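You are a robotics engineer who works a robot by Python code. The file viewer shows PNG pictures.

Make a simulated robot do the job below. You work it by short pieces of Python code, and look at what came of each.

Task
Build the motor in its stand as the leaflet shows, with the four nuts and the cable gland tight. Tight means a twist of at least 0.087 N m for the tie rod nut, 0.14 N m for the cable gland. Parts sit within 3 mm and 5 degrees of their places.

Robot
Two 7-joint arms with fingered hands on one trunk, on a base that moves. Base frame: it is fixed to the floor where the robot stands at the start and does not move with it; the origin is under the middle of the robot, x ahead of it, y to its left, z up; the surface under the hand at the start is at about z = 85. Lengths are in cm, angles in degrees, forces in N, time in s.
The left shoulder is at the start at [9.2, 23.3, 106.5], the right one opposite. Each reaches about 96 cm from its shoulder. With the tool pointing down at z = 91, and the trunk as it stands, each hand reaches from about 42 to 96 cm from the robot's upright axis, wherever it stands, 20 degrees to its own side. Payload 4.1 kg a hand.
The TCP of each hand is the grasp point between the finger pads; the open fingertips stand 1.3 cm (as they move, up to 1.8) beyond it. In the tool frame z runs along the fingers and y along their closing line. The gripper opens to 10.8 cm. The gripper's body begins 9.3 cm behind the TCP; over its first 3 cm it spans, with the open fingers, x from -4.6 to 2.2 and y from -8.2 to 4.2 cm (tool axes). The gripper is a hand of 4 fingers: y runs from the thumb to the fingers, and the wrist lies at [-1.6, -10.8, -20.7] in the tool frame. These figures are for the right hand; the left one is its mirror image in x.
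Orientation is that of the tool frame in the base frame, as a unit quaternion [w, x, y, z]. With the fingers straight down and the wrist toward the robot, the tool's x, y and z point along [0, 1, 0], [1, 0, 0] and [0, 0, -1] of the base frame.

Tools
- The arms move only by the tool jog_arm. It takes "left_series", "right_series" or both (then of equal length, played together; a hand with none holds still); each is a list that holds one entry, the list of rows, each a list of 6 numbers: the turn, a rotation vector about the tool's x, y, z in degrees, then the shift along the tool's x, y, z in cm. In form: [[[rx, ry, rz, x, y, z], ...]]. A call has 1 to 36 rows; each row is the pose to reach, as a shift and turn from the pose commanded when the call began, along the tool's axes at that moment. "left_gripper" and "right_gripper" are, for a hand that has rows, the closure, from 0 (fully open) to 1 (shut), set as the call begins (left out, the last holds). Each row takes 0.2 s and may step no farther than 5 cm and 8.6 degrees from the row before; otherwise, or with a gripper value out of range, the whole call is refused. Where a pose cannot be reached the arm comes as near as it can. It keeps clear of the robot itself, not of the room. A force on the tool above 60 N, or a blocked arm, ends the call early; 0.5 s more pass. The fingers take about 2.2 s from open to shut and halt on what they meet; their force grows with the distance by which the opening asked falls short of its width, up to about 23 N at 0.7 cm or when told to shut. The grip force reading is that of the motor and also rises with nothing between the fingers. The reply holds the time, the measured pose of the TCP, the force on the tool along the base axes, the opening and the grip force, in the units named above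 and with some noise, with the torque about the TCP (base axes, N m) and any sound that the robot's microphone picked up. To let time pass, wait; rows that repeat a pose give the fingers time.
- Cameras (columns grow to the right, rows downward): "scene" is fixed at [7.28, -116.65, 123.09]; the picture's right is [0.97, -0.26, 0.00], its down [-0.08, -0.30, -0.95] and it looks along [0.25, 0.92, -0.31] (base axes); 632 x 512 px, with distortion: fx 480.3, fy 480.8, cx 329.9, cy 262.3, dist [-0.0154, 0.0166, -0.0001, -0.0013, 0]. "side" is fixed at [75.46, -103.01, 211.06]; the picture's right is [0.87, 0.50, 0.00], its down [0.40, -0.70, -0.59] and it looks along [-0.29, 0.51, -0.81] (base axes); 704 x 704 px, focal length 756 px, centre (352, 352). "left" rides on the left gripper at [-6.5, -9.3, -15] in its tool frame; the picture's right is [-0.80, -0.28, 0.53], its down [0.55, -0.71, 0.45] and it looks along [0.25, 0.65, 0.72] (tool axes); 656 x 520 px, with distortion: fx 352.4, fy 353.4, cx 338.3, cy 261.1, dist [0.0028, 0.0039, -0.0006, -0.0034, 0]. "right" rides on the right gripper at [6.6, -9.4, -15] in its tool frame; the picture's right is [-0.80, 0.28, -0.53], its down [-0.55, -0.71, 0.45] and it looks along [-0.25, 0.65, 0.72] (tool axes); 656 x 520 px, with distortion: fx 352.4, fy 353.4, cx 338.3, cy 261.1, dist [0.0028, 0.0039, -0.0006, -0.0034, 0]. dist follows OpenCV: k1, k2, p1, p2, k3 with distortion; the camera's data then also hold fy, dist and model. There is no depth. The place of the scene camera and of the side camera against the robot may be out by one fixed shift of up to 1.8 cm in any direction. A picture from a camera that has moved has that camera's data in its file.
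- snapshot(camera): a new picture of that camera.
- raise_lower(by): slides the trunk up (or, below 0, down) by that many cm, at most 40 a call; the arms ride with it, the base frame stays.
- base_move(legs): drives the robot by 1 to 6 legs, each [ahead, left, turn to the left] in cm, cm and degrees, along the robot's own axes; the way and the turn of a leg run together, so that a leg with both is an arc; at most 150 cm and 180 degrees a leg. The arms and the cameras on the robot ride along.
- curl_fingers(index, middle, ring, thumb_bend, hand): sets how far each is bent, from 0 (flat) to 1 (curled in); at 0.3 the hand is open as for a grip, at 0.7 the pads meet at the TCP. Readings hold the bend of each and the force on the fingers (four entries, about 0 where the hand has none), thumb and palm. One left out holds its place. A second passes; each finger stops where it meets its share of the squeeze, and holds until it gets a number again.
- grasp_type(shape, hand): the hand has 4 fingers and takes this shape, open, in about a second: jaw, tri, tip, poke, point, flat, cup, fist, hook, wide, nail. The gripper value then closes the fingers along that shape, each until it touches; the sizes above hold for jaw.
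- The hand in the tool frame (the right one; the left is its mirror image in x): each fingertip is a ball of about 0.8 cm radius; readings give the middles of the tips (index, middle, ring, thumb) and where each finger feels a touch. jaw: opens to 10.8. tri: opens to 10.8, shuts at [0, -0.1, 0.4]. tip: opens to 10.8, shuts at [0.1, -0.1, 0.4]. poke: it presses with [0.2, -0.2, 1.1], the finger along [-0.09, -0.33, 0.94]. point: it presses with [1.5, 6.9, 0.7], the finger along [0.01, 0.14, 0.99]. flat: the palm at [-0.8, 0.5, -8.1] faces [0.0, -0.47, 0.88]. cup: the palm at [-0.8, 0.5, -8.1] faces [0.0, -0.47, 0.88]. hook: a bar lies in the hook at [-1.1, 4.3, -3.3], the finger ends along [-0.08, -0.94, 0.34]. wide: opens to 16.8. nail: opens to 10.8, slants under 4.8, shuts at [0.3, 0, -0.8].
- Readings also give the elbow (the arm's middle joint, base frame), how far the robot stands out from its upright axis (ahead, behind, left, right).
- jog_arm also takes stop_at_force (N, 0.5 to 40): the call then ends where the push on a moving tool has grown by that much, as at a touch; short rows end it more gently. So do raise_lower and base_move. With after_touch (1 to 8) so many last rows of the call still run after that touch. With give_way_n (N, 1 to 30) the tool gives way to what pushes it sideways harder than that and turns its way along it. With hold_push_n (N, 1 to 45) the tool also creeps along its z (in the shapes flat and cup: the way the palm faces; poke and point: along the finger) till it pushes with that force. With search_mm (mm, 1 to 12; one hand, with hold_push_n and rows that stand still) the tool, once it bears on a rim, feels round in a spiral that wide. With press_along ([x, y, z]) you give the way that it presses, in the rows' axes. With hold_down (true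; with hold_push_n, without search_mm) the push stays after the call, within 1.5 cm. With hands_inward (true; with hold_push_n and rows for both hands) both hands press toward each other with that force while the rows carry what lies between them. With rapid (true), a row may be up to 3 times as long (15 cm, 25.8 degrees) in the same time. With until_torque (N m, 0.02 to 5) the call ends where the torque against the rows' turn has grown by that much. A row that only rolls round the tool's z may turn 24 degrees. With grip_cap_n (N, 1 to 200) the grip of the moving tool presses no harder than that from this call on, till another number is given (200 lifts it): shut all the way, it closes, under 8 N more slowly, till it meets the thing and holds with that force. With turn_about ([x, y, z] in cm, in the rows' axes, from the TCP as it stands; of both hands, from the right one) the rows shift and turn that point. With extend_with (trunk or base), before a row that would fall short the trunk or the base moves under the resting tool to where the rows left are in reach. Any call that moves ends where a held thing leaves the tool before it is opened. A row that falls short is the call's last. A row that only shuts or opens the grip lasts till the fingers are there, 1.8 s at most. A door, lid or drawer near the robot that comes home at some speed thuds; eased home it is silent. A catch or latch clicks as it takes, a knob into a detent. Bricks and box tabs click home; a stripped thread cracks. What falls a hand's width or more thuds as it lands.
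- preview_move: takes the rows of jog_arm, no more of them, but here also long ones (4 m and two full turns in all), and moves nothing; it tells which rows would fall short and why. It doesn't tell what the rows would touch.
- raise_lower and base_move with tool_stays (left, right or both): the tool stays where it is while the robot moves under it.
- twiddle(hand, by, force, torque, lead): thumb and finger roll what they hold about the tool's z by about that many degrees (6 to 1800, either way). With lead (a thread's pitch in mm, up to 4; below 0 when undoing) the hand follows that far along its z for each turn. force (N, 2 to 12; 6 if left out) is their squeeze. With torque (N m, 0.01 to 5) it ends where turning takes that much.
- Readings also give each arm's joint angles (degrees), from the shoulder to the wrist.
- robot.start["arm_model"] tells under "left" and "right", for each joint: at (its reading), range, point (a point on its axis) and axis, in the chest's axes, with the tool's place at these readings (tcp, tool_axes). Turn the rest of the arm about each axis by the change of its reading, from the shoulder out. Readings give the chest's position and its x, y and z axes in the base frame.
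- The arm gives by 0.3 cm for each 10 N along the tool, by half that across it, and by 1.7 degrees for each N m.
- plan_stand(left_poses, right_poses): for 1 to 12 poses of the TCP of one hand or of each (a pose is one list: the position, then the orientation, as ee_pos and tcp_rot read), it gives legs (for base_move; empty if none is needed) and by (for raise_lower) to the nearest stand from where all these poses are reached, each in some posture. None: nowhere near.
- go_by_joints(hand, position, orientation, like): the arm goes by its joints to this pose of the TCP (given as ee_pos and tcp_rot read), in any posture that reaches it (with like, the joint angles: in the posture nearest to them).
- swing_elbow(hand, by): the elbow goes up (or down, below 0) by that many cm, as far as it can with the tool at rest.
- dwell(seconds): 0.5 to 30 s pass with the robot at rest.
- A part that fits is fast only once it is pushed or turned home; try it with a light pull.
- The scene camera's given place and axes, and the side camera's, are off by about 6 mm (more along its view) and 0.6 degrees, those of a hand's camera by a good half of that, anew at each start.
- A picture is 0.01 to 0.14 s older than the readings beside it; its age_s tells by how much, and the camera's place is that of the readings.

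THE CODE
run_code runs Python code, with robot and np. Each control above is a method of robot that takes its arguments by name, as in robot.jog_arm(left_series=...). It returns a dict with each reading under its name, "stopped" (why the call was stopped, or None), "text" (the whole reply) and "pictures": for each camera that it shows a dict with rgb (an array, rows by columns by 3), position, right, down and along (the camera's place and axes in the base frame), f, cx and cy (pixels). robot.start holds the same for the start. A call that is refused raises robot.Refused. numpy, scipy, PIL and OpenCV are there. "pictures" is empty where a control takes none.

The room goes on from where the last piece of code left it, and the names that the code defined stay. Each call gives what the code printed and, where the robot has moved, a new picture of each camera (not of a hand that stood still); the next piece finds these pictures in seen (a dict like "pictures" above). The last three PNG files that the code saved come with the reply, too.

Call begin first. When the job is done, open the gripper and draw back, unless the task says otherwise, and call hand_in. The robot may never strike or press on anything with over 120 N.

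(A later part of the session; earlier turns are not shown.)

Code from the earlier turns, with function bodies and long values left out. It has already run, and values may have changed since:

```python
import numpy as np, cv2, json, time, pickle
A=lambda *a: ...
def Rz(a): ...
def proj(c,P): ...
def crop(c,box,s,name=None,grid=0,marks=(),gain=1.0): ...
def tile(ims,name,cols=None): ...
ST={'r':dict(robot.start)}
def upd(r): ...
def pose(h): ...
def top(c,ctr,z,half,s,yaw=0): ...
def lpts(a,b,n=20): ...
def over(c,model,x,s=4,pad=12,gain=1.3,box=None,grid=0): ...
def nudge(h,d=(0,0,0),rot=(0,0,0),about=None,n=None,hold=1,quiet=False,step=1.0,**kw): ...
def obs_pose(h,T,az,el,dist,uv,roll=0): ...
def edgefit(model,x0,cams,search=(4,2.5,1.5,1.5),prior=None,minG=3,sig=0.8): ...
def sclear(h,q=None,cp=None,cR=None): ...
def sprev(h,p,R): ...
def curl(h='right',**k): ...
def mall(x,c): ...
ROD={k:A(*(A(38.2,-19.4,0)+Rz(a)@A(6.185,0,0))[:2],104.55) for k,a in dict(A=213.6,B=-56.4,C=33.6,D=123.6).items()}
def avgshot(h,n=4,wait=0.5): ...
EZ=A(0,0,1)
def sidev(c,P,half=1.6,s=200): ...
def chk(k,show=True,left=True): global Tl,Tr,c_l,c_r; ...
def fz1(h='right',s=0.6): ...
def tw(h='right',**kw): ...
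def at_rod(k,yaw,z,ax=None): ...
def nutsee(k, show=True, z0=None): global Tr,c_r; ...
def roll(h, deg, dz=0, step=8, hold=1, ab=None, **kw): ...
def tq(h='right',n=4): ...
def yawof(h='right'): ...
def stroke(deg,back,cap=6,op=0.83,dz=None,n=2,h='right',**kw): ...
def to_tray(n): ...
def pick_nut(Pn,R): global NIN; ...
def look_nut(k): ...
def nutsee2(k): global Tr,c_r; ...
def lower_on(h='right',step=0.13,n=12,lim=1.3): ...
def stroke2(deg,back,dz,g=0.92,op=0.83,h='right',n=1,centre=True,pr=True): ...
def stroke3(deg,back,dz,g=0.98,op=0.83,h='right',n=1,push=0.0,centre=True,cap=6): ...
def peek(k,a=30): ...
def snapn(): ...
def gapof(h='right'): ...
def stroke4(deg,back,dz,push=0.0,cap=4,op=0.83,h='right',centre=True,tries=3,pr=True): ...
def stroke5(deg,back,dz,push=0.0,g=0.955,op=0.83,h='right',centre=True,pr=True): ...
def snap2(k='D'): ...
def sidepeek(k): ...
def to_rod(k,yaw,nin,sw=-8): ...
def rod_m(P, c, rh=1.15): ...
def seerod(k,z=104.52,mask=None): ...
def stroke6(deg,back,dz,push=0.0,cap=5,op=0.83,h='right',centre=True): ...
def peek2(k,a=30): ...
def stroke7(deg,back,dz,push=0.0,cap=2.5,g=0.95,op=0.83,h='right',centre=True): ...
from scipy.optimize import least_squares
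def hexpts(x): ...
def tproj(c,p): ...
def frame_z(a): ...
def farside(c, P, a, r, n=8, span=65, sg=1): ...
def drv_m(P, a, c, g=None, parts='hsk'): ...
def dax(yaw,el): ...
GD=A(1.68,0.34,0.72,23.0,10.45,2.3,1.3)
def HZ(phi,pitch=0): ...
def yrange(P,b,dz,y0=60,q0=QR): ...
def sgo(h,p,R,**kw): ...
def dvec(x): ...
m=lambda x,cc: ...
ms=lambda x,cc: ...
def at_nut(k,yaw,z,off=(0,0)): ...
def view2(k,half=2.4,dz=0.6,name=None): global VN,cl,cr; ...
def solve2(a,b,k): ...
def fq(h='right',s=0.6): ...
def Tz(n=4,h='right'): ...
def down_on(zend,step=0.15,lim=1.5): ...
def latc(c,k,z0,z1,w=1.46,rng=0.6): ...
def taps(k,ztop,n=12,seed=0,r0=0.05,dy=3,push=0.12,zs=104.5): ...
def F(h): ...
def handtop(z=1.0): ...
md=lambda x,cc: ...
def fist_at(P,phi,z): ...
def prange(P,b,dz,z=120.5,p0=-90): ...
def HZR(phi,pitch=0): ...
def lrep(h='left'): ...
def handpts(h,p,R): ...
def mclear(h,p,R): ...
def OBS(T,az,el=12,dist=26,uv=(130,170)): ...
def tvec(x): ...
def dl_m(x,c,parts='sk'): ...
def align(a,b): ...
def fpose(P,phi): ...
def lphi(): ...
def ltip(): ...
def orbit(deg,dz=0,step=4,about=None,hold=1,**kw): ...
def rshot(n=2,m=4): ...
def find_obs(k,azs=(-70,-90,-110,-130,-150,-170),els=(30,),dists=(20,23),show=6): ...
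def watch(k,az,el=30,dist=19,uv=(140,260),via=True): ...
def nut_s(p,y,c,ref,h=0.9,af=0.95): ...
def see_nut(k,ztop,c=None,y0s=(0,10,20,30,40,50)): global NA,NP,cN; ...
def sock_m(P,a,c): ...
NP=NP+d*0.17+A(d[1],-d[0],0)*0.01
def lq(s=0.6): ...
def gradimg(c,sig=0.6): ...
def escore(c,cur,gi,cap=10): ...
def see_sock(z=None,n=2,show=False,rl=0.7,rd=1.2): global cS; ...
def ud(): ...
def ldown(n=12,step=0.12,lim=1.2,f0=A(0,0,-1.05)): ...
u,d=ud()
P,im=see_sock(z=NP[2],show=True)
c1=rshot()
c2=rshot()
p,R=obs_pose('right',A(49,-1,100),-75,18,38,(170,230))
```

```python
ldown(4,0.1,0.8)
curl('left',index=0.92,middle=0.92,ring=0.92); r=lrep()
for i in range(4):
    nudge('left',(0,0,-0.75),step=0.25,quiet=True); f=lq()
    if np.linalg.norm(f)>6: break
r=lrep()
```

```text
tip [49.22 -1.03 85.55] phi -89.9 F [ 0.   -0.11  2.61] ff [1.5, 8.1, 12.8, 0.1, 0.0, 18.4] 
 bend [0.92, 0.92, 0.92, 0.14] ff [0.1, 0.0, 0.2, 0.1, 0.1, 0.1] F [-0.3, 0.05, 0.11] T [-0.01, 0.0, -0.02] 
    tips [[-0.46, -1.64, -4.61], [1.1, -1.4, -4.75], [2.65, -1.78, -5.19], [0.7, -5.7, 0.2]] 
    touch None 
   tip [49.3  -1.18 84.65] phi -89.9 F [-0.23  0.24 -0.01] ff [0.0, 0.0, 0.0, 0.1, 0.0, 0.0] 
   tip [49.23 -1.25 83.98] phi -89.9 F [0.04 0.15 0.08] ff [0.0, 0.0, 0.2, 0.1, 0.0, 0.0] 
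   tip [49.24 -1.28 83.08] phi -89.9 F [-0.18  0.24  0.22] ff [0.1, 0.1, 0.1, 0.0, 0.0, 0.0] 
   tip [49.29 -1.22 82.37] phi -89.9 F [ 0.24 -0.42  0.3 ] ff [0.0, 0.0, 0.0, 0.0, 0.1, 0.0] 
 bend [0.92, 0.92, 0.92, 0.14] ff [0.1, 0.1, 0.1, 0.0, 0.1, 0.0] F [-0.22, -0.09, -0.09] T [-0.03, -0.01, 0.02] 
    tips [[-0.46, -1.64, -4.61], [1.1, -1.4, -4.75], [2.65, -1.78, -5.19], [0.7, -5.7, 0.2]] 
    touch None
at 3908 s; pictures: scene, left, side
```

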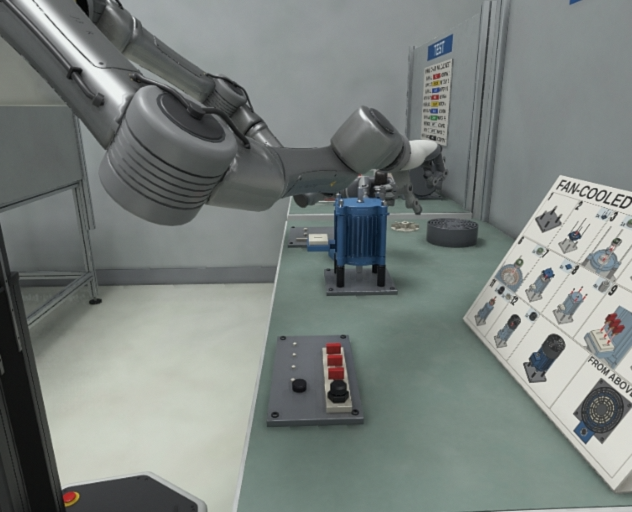

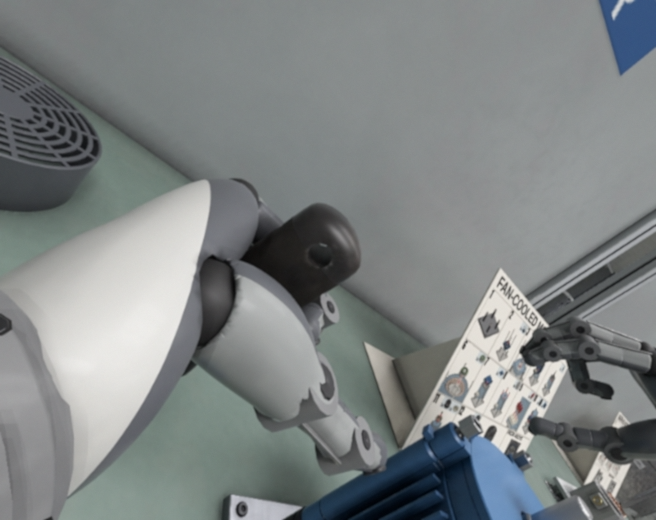

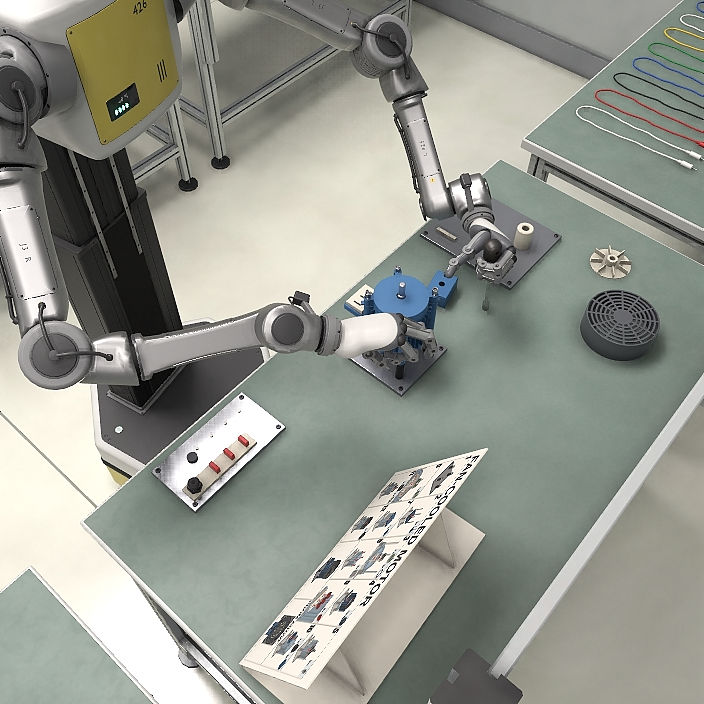

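```python
nudge('left',(0,0,0.8),step=0.25,quiet=True)
for b in (0.96,0.98,1.0):
    curl('left',index=b,middle=b,ring=b); r=lrep()
    if min(r['left_finger forces'][:3])>4: break
r=lrep()
```

```text
bend [0.95, 0.95, 0.96, 0.15] ff [9.6, 5.6, 4.1, 0.1, 0.0, 14.7] F [0.0, 0.06, -0.24] T [-0.07, 0.1, 0.05] 
    tips [[-0.37, -1.22, -5.36], [1.12, -1.26, -5.43], [2.73, -1.44, -5.99], [0.7, -5.7, 0.2]] 
    touch [[-0.36, -0.87, -5.78], [1.08, -0.8, -5.81], [2.49, -0.97, -6.18], None] 
 bend [0.95, 0.95, 0.96, 0.15] ff [7.8, 4.4, 3.8, 0.0, 0.0, 13.3] F [-0.34, 0.2, -0.02] T [-0.09, -0.01, 0.02] 
    tips [[-0.47, -1.25, -5.4], [1.01, -1.2, -5.34], [2.72, -1.6, -6.04], [0.7, -5.7, 0.2]] 
    touch [[-0.46, -0.96, -5.78], [0.97, -0.96, -5.82], [2.59, -1.02, -6.19], None]
at 3912 s; pictures: scene, left, side
```

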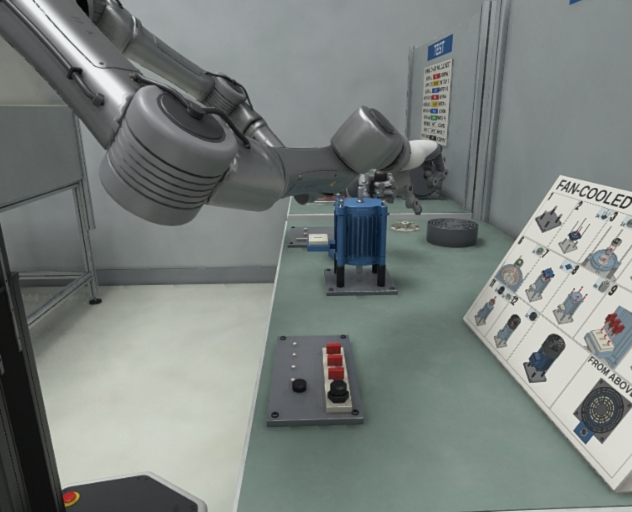

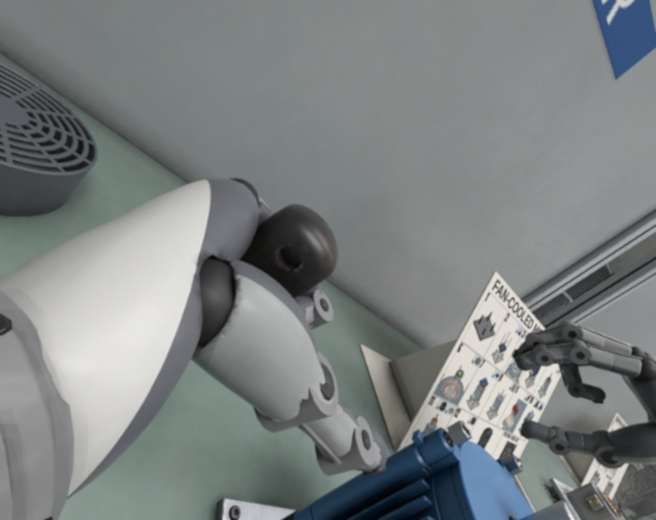

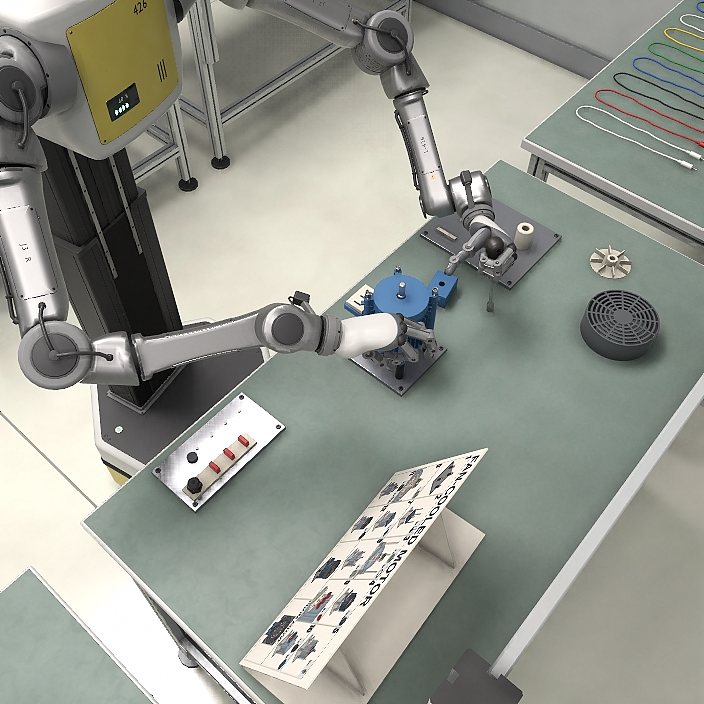

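```python
XD=A(18.8,0.5,-5.2,0,-6.0)
nudge('left',(0,0,1.0),step=0.25,quiet=True); r=lrep(); assert r['left_mean force'][2]<-0.4
nudge('left',(0,0,28),step=2,quiet=True)
p0,R0=pose('right'); sgo('right',p0+A(0,-3,9),R0,step=2,quiet=True)
p,R=OBS(A(38,-22,119),-115,el=-25,dist=20,uv=(170,260)); print(p,mclear('right',p,R)); sgo('right',p+A(0,-3,0),R,step=2,astep=5,quiet=True); sgo('right',p,R,step=2,quiet=True)
sgo('left',*fpose((38,-22,119),-70),step=2,astep=4,quiet=True)
def avgpose(h,n=6):
    P=[];Rs=[]
    for i in range(n): upd(robot.dwell(seconds=0.5)); p,R=pose(h); P.append(p); Rs.append(R)
    U,_,Vt=np.linalg.svd(np.mean(Rs,0)); return np.mean(P,0),U@Vt
CS=[]
for i in range(3):
    if i: orbit(40)
    c=rshot(); c['lp'],c['lR']=avgpose('left',5); CS.append({**CS[0],'rgb':c['rgb'],'lp':c['lp'],'lR':c['lR']} if i else c); CS[-1].pop('_I',None); print(round(lphi(),1),ltip().round(2),ST['r']['left_joint angles'],ST['r']['left_finger forces'])
tile([over(c,dl_m,XD,3,pad=30) for c in CS],'m8.png')
```

```text
bend [0.95, 0.96, 0.96, 0.15] ff [8.7, 7.9, 9.1, 0.1, 0.0, 19.7] F [-0.33, 0.22, -0.77] T [-0.08, 0.02, -0.01] 
    tips [[-0.47, -1.25, -5.4], [1.13, -1.24, -5.39], [2.61, -1.47, -6.07], [0.7, -5.7, 0.2]] 
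    touch [[-0.51, -0.94, -5.84], [1.01, -0.82, -5.77], [2.45, -0.96, -6.17], None] 
[ 44.06 -29.24 118.58] (10.4, 109.0, 124.1)
-69.8 [ 38.17 -22.03 118.85] [38.0, 14.0, -34.7, 118.3, 0.7, -57.0, 118.5] [10.5, 7.1, 8.4, 0.1, 0.1, 17.5]
-109.5 [ 38.06 -21.83 118.72] [55.5, 46.3, -49.3, 115.6, 75.0, -19.1, 86.4] [10.4, 7.0, 8.5, 0.1, 0.0, 16.8]
-149.7 [ 38.16 -21.99 118.75] [59.7, 32.4, -29.9, 82.8, 135.7, -73.9, 25.9] [10.3, 6.9, 8.3, 0.0, 0.0, 17.0]
at 3942 s; pictures: scene, right, left, side, m8.png
```

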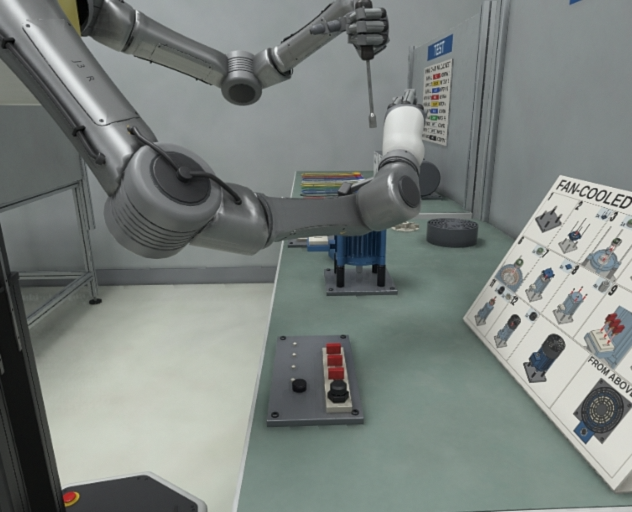

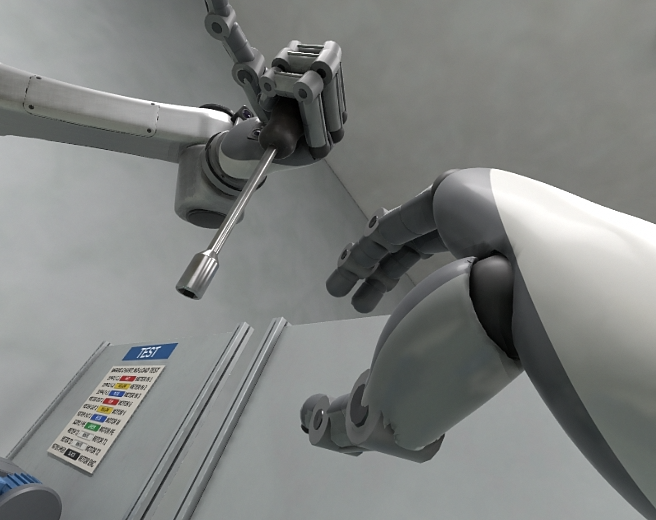

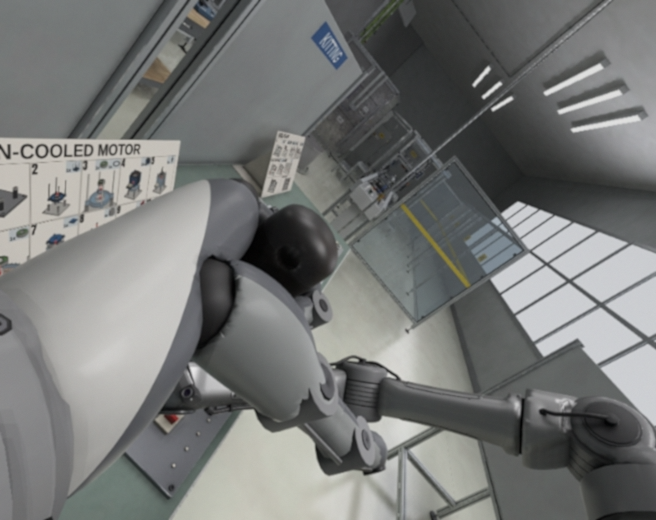

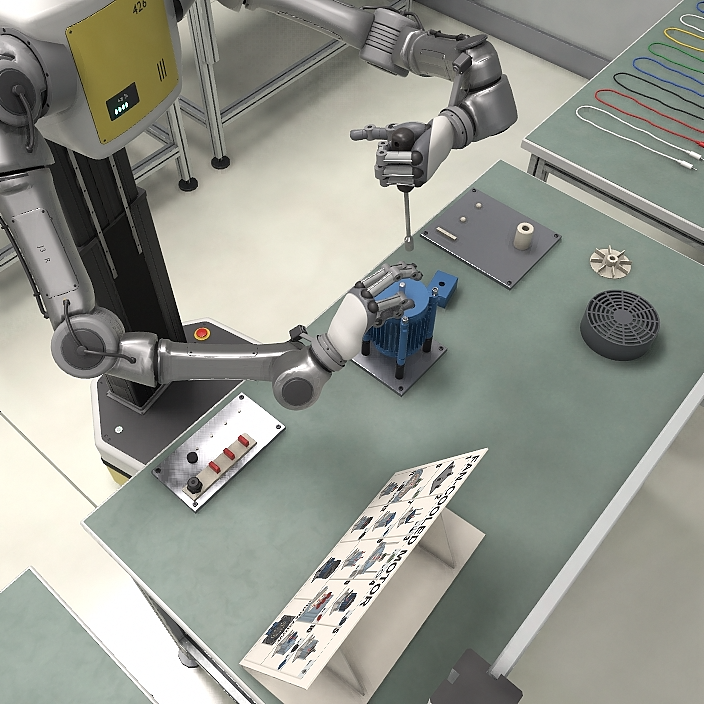

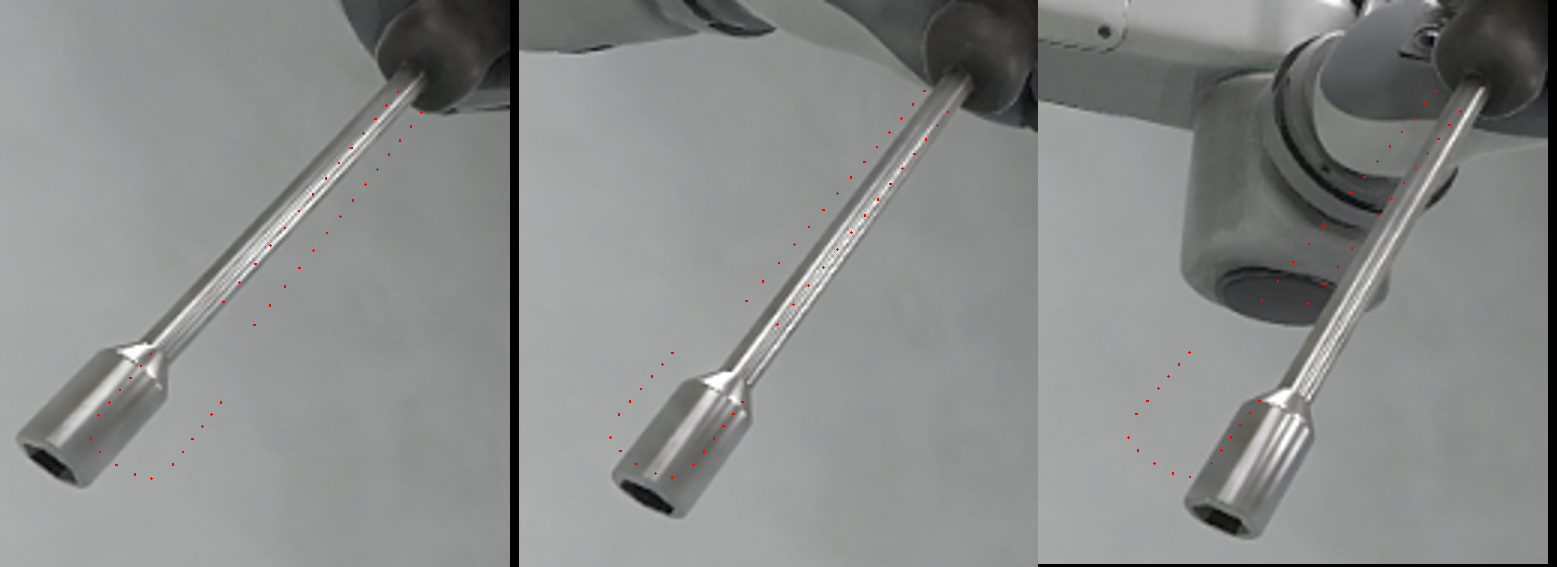

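```python
picks=[((50,462),(413,78)),((129,495),(438,80)),((181,516),(436,83))]; obs=[]
for c,(m1,m2) in zip(CS,picks):
    u=proj(c,np.vstack([a for a,b in dl_m(XD,c)])); o=np.round(u.min(0)-30); obs.append((o+A(m1)/3-0.5,o+A(m2)/3-0.5))
def res(x):
    return np.concatenate([np.r_[proj(c,c['lp']+c['lR']@x[:3])-o[0],proj(c,c['lp']+c['lR']@(x[:3]+tvec(x[3:])*12.55))-o[1]] for c,o in zip(CS,obs)])
o_=least_squares(res,XD); print(o_.x.round(2),o_.fun.round(1))
xx,inf=edgefit(dl_m,o_.x,CS,search=(3,2,1.5),prior=[1,1,1,5,5]); print(xx.round(2),inf,(xx[:3]+tvec(xx[3:])*xx[0]).round(2)); XD=xx
tile([top(c,c['lp']+c['lR']@xx[:3],(c['lp']+c['lR']@xx[:3])[2],1.2,220) for c in CS],'m9.png')
def phiof(R):
    Q=R@(align(HZ(0)@tvec(XD[3:]),EZ)@HZ(0)).T; return np.degrees(np.arctan2(Q[1,0]-Q[0,1],Q[0,0]+Q[1,1]))
def hexang(c):
    P=c['lp']+c['lR']@XD[:3]; a=c['lR']@tvec(XD[3:]); Q=align(EZ,a); gi=gradimg(c); best=[]
    def sc(x):
        V=[P+Q@(A(x[0],x[1],0)+Rz(x[2]+30+60*k)@A(0.57,0,0)) for k in range(7)]; return -escore(c,[lpts(V[k],V[k+1],5) for k in range(6)],gi,cap=30)
    from scipy.optimize import minimize
    G=[(sc((dx,dy,an)),dx,dy,an) for dx in np.arange(-.3,.31,.1) for dy in np.arange(-.45,.46,.15) for an in range(0,60,10)]; g=min(G)
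    o=minimize(sc,g[1:],method='Nelder-Mead',options=dict(initial_simplex=A(g[1:])+np.r_[np.zeros((1,3)),np.diag([.05,.07,5])],xatol=.01,fatol=1e-4))
    return (o.x[2]-phiof(c['lR']))%60,o.x.round(2),round(-o.fun,2)
for c in CS: print(hexang(c))
```

```text
[19.01  1.12 -6.96 -2.52  0.42] [ 2.9 -1.6  2.4 -1.1 -2.4  1.3 -1.   0.9  0.5  1.5  0.3  1.1]
[18.93  1.13 -6.99 -2.82  0.32] used 107/135 med 0.43px in 0.64 [ 0.02  0.2  -6.88]
(np.float64(51.73236956151656), array([-0.22,  0.07, 41.77]), np.float64(0.24))
(np.float64(29.811703429782483), array([ 0.08, -0.01, 40.17]), np.float64(0.57))
(np.float64(20.9298888861627), array([ 0.1 ,  0.2 , 51.06]), np.float64(0.57))
at 3942 s; pictures: m9.png
```

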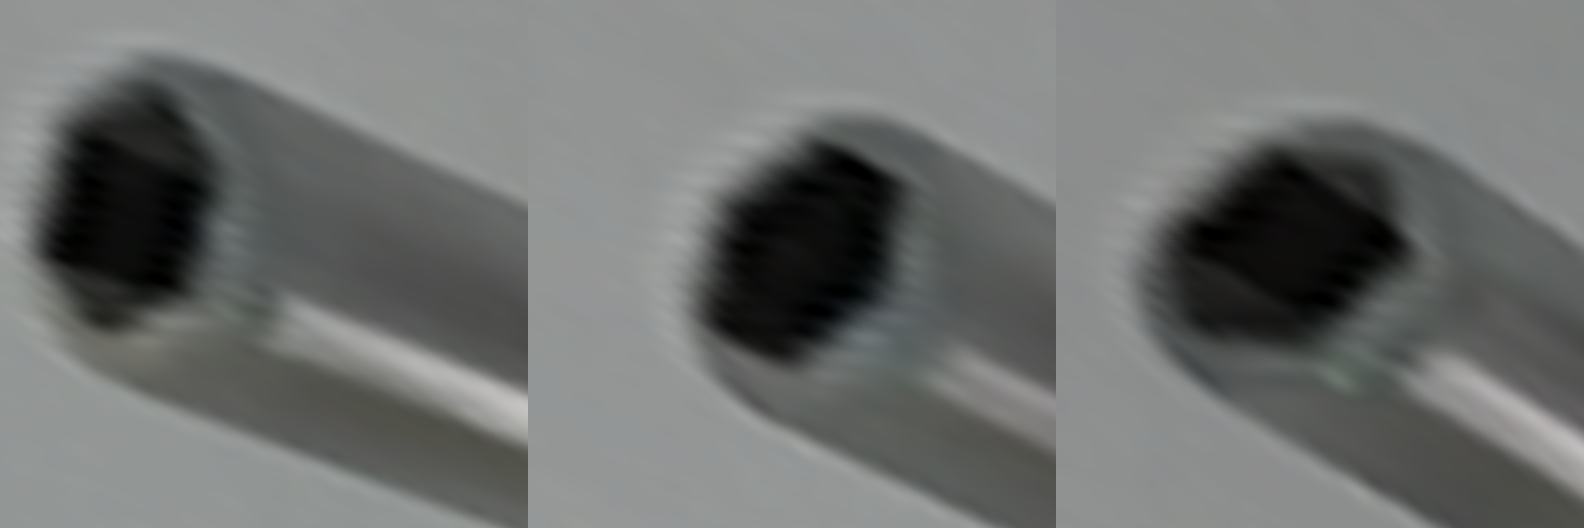

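```python
sgo('left',*fpose((38,-24,123),-105),step=2,astep=4,quiet=True)
p,R=OBS(A(38,-24,123),-115,el=-42,dist=15,uv=(150,200)); print(p.round(1),mclear('right',p,R)); sprev('right',p,R)
print(handpts('right',p,R).round(0).tolist())
```

```text
[ 47.  -29.2 124.1] (11.0, 110.1, 128.4)
   right q [ 29.  16. -29.  73.  13.  48.  23.] e0.00 {'rotor': 59.7, 'rods': 11.1, 'leaf': 20.9, 'lid': 34.7, 'bench': 17.8}
[[52.0, -31.0, 121.0], [51.0, -32.0, 127.0], [47.0, -36.0, 128.0], [44.0, -40.0, 128.0], [48.0, -36.0, 118.0], [43.0, -41.0, 117.0], [46.0, -26.0, 121.0], [46.0, -27.0, 127.0], [42.0, -31.0, 128.0], [39.0, -34.0, 128.0], [42.0, -30.0, 118.0], [38.0, -35.0, 117.0], [33.0, -34.0, 112.0], [35.0, -44.0, 110.0]]
at 3945 s; pictures: scene, left, side
```

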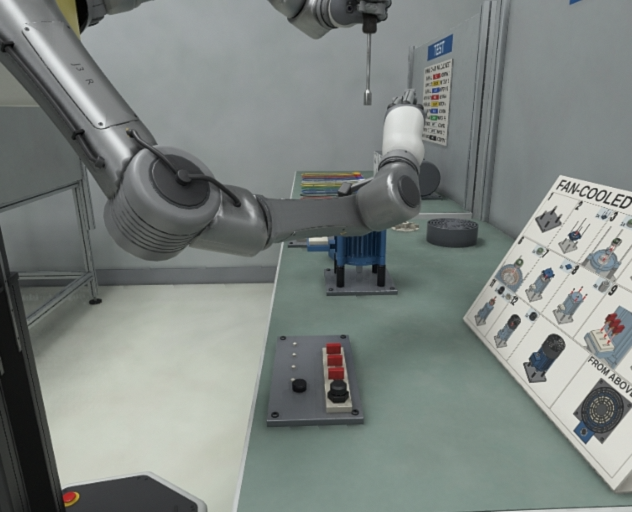

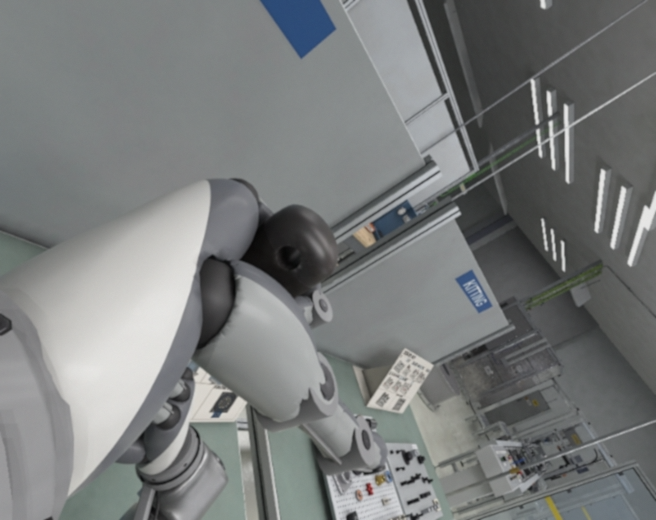

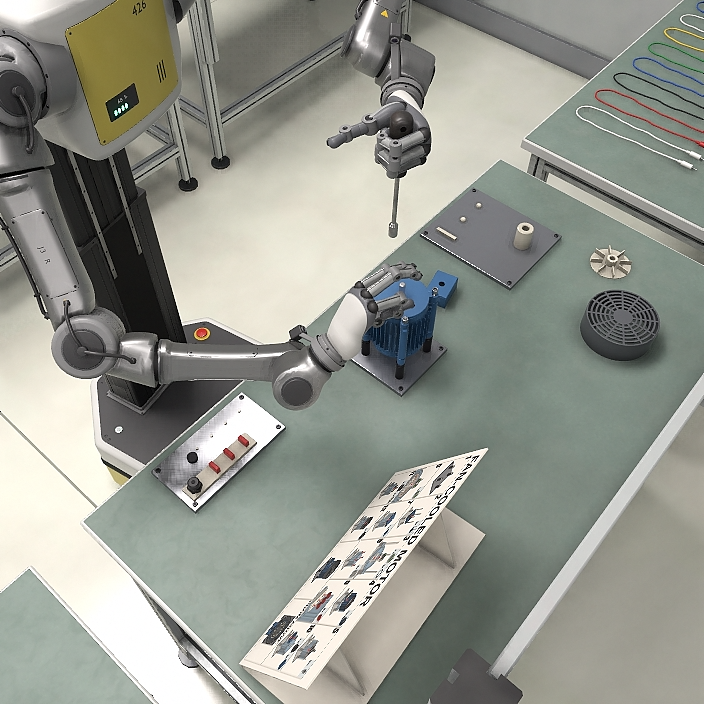

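```python
def hexang(c,R_=0.9):
    P=c['lp']+c['lR']@XD[:3]; a=c['lR']@tvec(XD[3:]); Q=align(EZ,a); gi=gradimg(c)
    # centre of the dark patch first
    s=40; im=np.asarray(top(c,P,P[2],1.6,s)).astype(float).mean(2); im=cv2.GaussianBlur(im,(0,0),12); i,j=np.unravel_index(im.argmin(),im.shape); c0=A(1.6-(i+.5)/s,1.6-(j+.5)/s)
    def sc(x):
        V=[P+Q@(A(x[0],x[1],0)+Rz(x[2]+30+60*k)@A(x[3],0,0)) for k in range(7)]; return -escore(c,[lpts(V[k],V[k+1],5) for k in range(6)],gi,cap=30)
    from scipy.optimize import minimize
    os_=[minimize(sc,(*c0,an,0.57),method='Nelder-Mead',options=dict(initial_simplex=A(*c0,an,0.57)+np.r_[np.zeros((1,4)),np.diag([.05,.05,7,.02])],xatol=.01,fatol=1e-4)) for an in (0,15,30,45)]
    o=min(os_,key=lambda o:o.fun)
    return round((o.x[2]-phiof(c['lR']))%60,1),o.x.round(2),round(-o.fun,2)
CS2=[]
for i in range(3):
    if i: orbit(-20 if i==1 else 40)
    c=rshot(3); c['lp'],c['lR']=avgpose('left',4); CS2.append({**CS2[0],'rgb':c['rgb'],'lp':c['lp'],'lR':c['lR']} if i else c); CS2[-1].pop('_I',None); print(round(lphi(),1),hexang(CS2[-1]))
tile([top(c,c['lp']+c['lR']@XD[:3],(c['lp']+c['lR']@XD[:3])[2],1.2,220) for c in CS2],'m9.png'); r=lrep()
```

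```text
-104.9 (np.float64(21.7), array([ 0.05,  0.12, 36.8 ,  0.57]), np.float64(0.64))
-85.2 (np.float64(21.9), array([ 0.1 , -0.06, 56.7 ,  0.56]), np.float64(0.61))
-124.9 (np.float64(20.7), array([-0.15, -0.03, 15.82,  0.57]), np.float64(0.63))
 bend [0.96, 0.96, 0.96, 0.15] ff [9.8, 6.4, 8.1, 0.0, 0.0, 15.5] F [-0.02, -0.11, -0.96] T [-0.05, 0.06, 0.07] 
    tips [[-0.36, -1.23, -5.63], [1.05, -1.12, -5.52], [2.63, -1.41, -6.05], [0.7, -5.7, 0.2]] 
    touch [[-0.51, -0.99, -5.94], [1.11, -0.93, -5.91], [2.56, -0.91, -6.16], None]
at 3957 s; pictures: scene, left, side, m9.png
```

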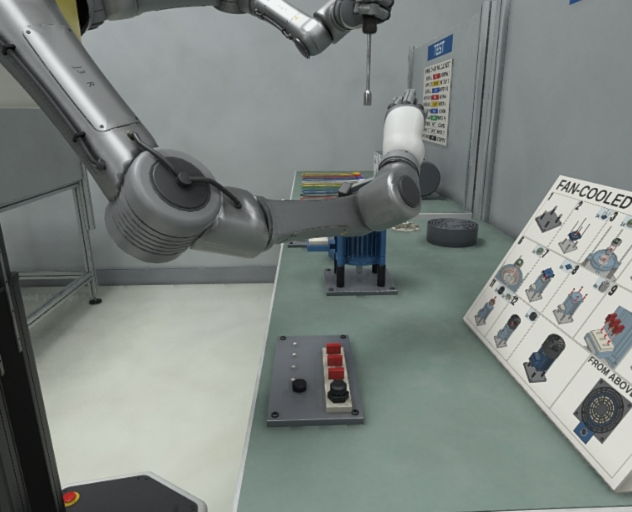

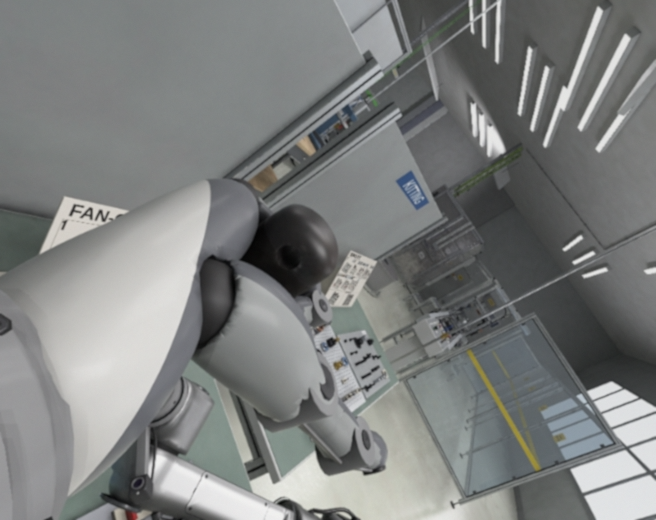

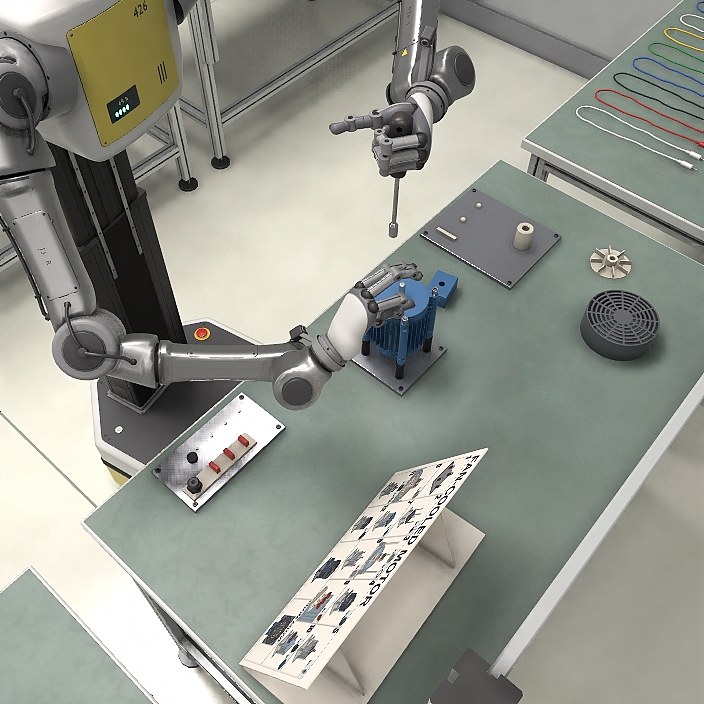

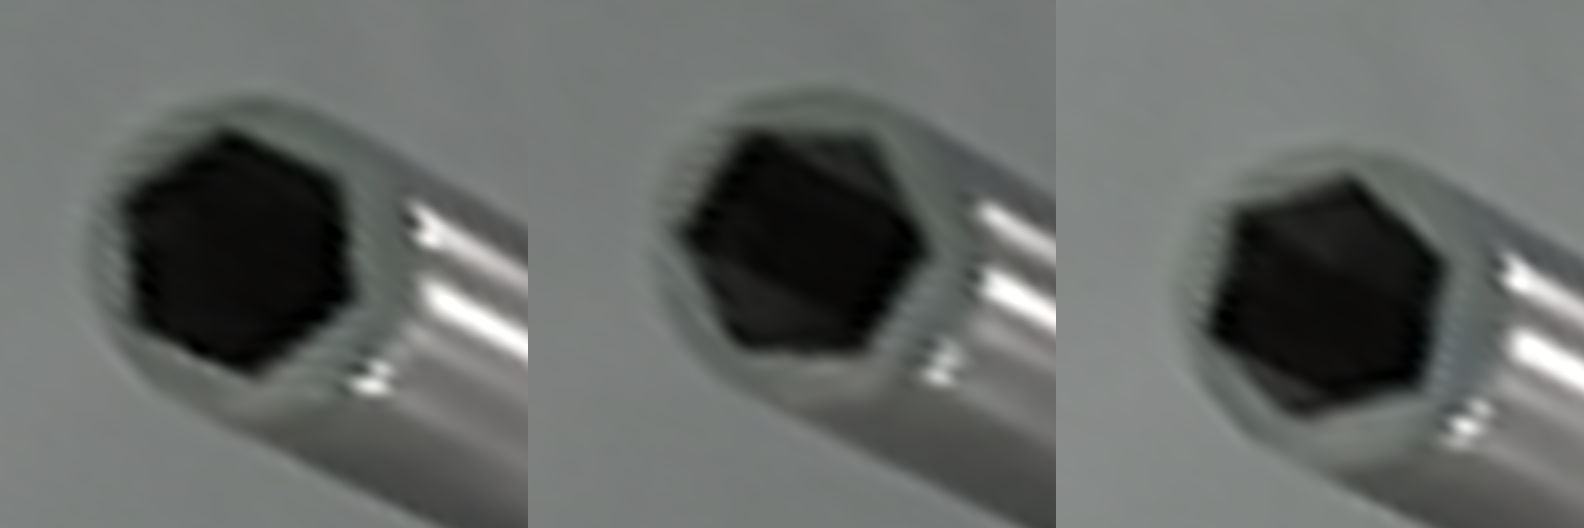

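```python
HEX=21.5
from scipy.optimize import minimize
def nut_t(p,y,c,h=0.85,af=0.95):
    rc=af/np.sqrt(3); v=Rz(-y)@(c['position']-p); R=Rz(y); o=[]
    V_=[p+R@Rz(60*k-30)@A(rc,0,0) for k in range(7)]; dn=-EZ*h
    vis=[(Rz(60*k)@A(1,0,0))@v>0.6 for k in range(6)]
    for k in range(6):
        if not vis[k]:
            a_,b_=V_[k]+dn*0.05,V_[k+1]+dn*0.05
            if vis[k-1]: o.append(lpts(a_,a_*.4+b_*.6,5))
            if vis[(k+1)%6]: o.append(lpts(a_*.6+b_*.4,b_,5))
        else: o.append(lpts(V_[k]+dn*0.09,V_[k+1]+dn*0.09,3))
        if vis[k]!=vis[k-1]: o.append(lpts(V_[k]+dn*0.15,V_[k]+dn*0.7,8))
        elif vis[k]: o.append(lpts(V_[k]+dn*0.2,V_[k]+dn*0.85,4))
    return o
def see_nut(k,ztop,c=None):
    global NP,NA,cN
    cN=rshot(3) if c is None else c; gi=gradimg(cN); P0=A(ROD[k][0],ROD[k][1],ztop)
    d=P0-cN['position']; d[2]=0; d/=np.linalg.norm(d); u=A(d[1],-d[0],0)
    sc=lambda x:-escore(cN,nut_t(P0+u*x[0]+d*x[1],x[2],cN),gi,cap=15)
    G=sorted((sc((l,dd,an)),l,dd,an) for l in np.arange(-.3,.31,.05) for dd in np.arange(-.5,.51,.1) for an in range(0,60,10))
    o=min((minimize(sc,g[1:],method='Nelder-Mead',options=dict(initial_simplex=A(g[1:])+np.r_[np.zeros((1,3)),np.diag([.03,.05,5])],xatol=.005,fatol=1e-4)) for g in G[:4]),key=lambda o:o.fun)
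    NP=P0+u*o.x[0]+d*o.x[1]; NA=o.x[2]%60; print('nut',NP.round(2),'flats %.1f'%NA,'score %.2f'%-o.fun)
    return over(cN,lambda x,cc:nut_t(NP,NA,cc),None,12,pad=14)
p0,R0=pose('right'); sgo('right',p0+A(1,-6,0),R0,step=2,quiet=True)
watch('B',-135)
sgo('left',*fpose((ROD['B'][0],ROD['B'][1],112),-105),step=2,astep=4,quiet=True); sgo('left',*fpose((ROD['B'][0],ROD['B'][1],106),-105),step=1); print(ST['r']['left_joint angles'],ST['r']['left_finger forces'])
im=see_nut('B',104.28); P,im2=see_sock(show=True); tile([im,im2],'n1.png')
```

```text
obs [ 46.5 -33.2 106.6] (6.2, 103.9, 118.0)
  q [33.3, 40.3, -51.3, 96.1, 5.8, -22.8, 48.4] {'rotor': 66.2, 'rods': 18.4, 'leaf': 25.7, 'lid': 42.2, 'bench': 23.9}
[l] t=3967 p=[ 39.57 -31.14 125.17] yaw=-14.7 tilt=90.8 F=[-0.5 -0.5 -0.8] T=[-0.08 -0.01  0.03] w=5.88 g=19.5 ff=[9.7, 6.3, 8.0, 0.0, 0.0, 15.6]  
[52.3, 38.8, -62.6, 101.4, 62.2, -1.0, 94.0] [9.7, 6.3, 8.0, 0.0, 0.0, 15.6]
nut [ 41.78 -24.61 104.28] flats 36.2 score 0.60
  sock [ 41.35 -25.14 106.13] off lat 0.06 dep -0.68 score 0.57 0.37
at 3968 s; pictures: scene, right, left, side, n1.png
```

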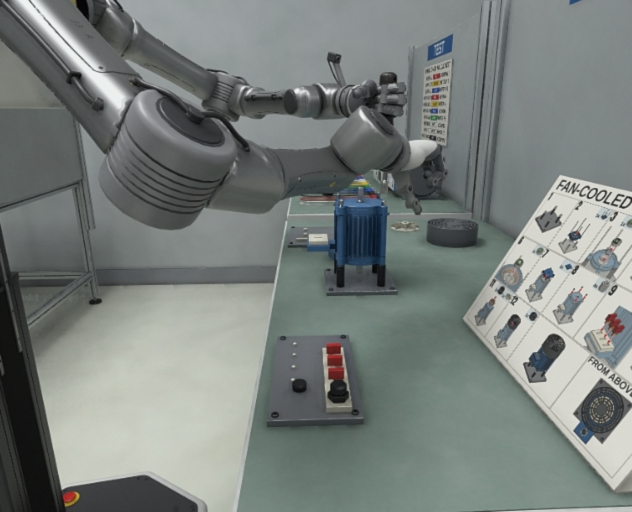

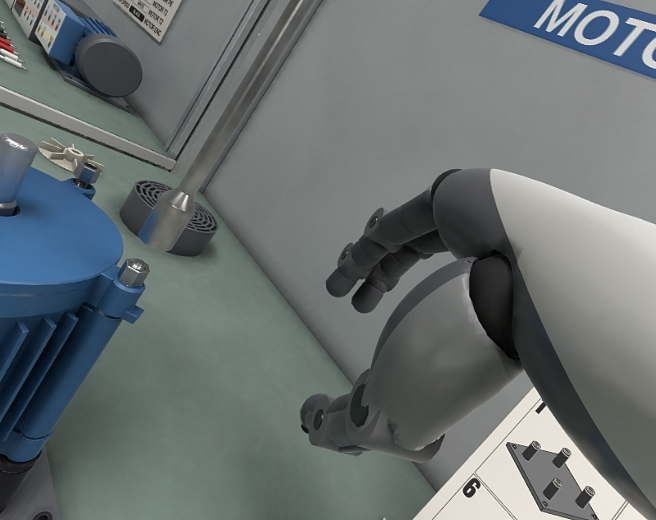

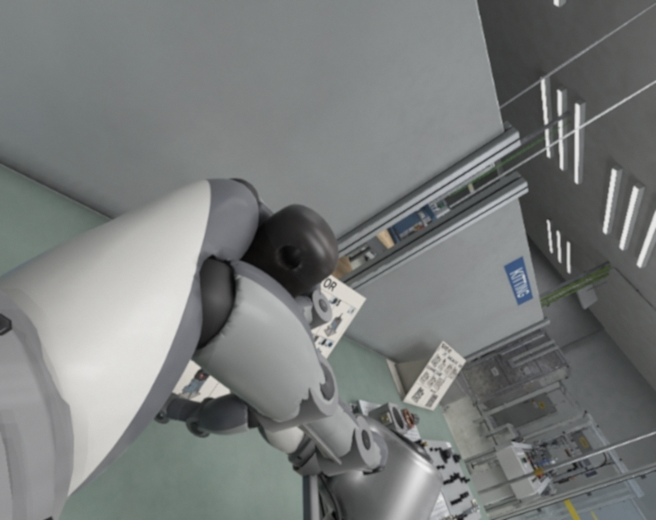

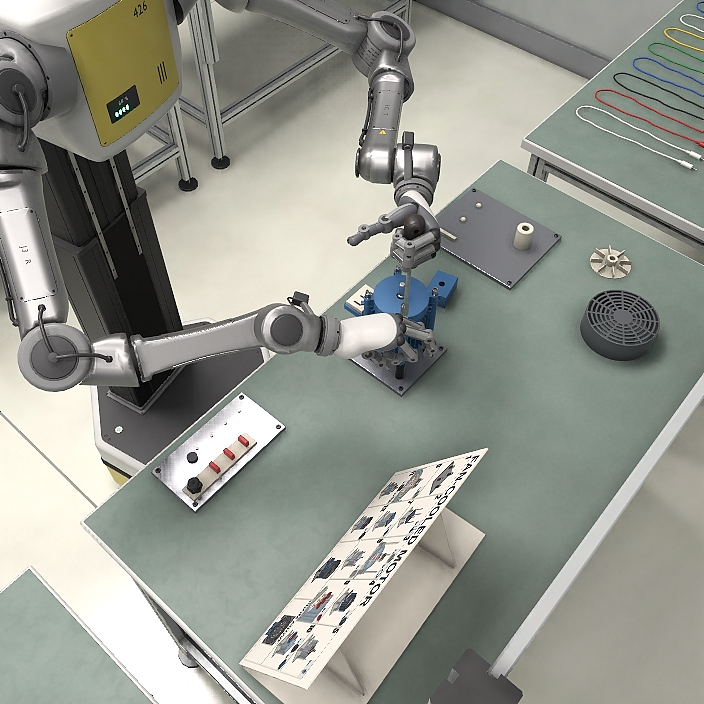

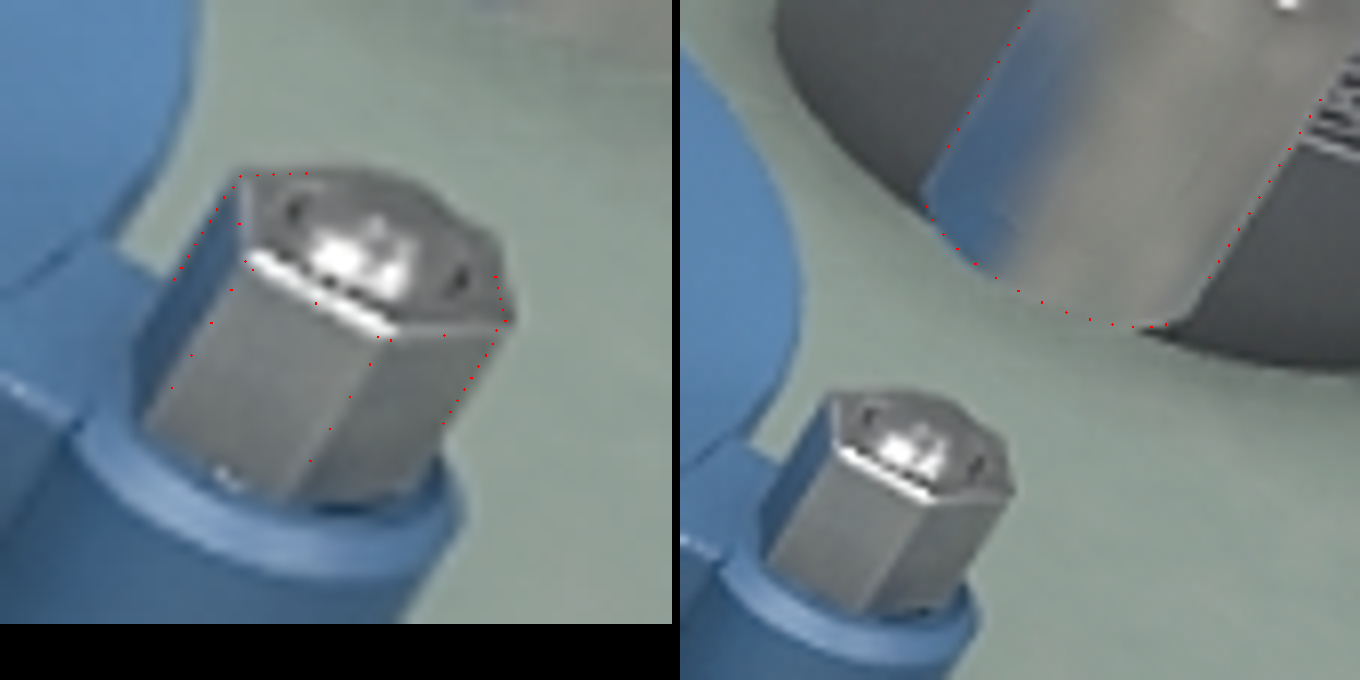

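```python
upd(robot.swing_elbow(hand='left',by=-12)); print(ST['r']['left_joint angles'],ST['r']['left_elbow'])
P,_=see_sock(); u,d=ud(); e=P-NP
nudge('left',-(e@u)*u-(e@d)*d*0.55+A(0,0,-0.9),n=4,quiet=True,hold=2); P,_=see_sock()
print(ldown(12,0.12,1.0)); P,im=see_sock(z=NP[2],show=True); im.save('n5.png')
```

```text
[35.8, 20.1, -29.2, 101.5, 75.7, -34.7, 61.1] [6.9, 10.46, 113.86]
  sock [ 41.04 -25.43 106.38] off lat 0.05 dep -1.10 score 0.51 0.45
  sock [ 41.8  -24.56 105.15] off lat -0.01 dep 0.05 score 0.61 0.74
   tip [ 41.87 -24.27 105.1 ] phi -104.8 F [-0.06 -0.25 -1.2 ] ff [9.6, 6.2, 8.0, 0.1, 0.0, 15.2] 
   tip [ 41.71 -24.2  104.89] phi -104.8 F [ 0.4   0.11 -1.35] ff [9.7, 6.1, 8.0, 0.1, 0.0, 15.1] 
   tip [ 41.85 -24.23 104.87] phi -104.8 F [-0.33 -0.11 -1.17] ff [9.6, 6.3, 8.0, 0.1, 0.1, 15.2] 
   tip [ 41.82 -24.22 104.75] phi -104.8 F [-0.01 -0.38 -1.18] ff [9.6, 6.2, 8.0, 0.0, 0.0, 15.2] 
   tip [ 41.78 -24.24 104.6 ] phi -104.8 F [-0.16  0.22 -1.25] ff [9.7, 6.2, 8.0, 0.1, 0.1, 15.2] 
   tip [ 41.93 -24.16 104.57] phi -104.8 F [-0.28  0.35  0.26] ff [7.2, 2.8, 4.9, 0.1, 0.0, 9.2] 
True
  sock [ 41.99 -24.48 104.28] off lat 0.06 dep 0.24 score 0.65 0.57
at 3981 s; pictures: scene, left, side, n5.png
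```

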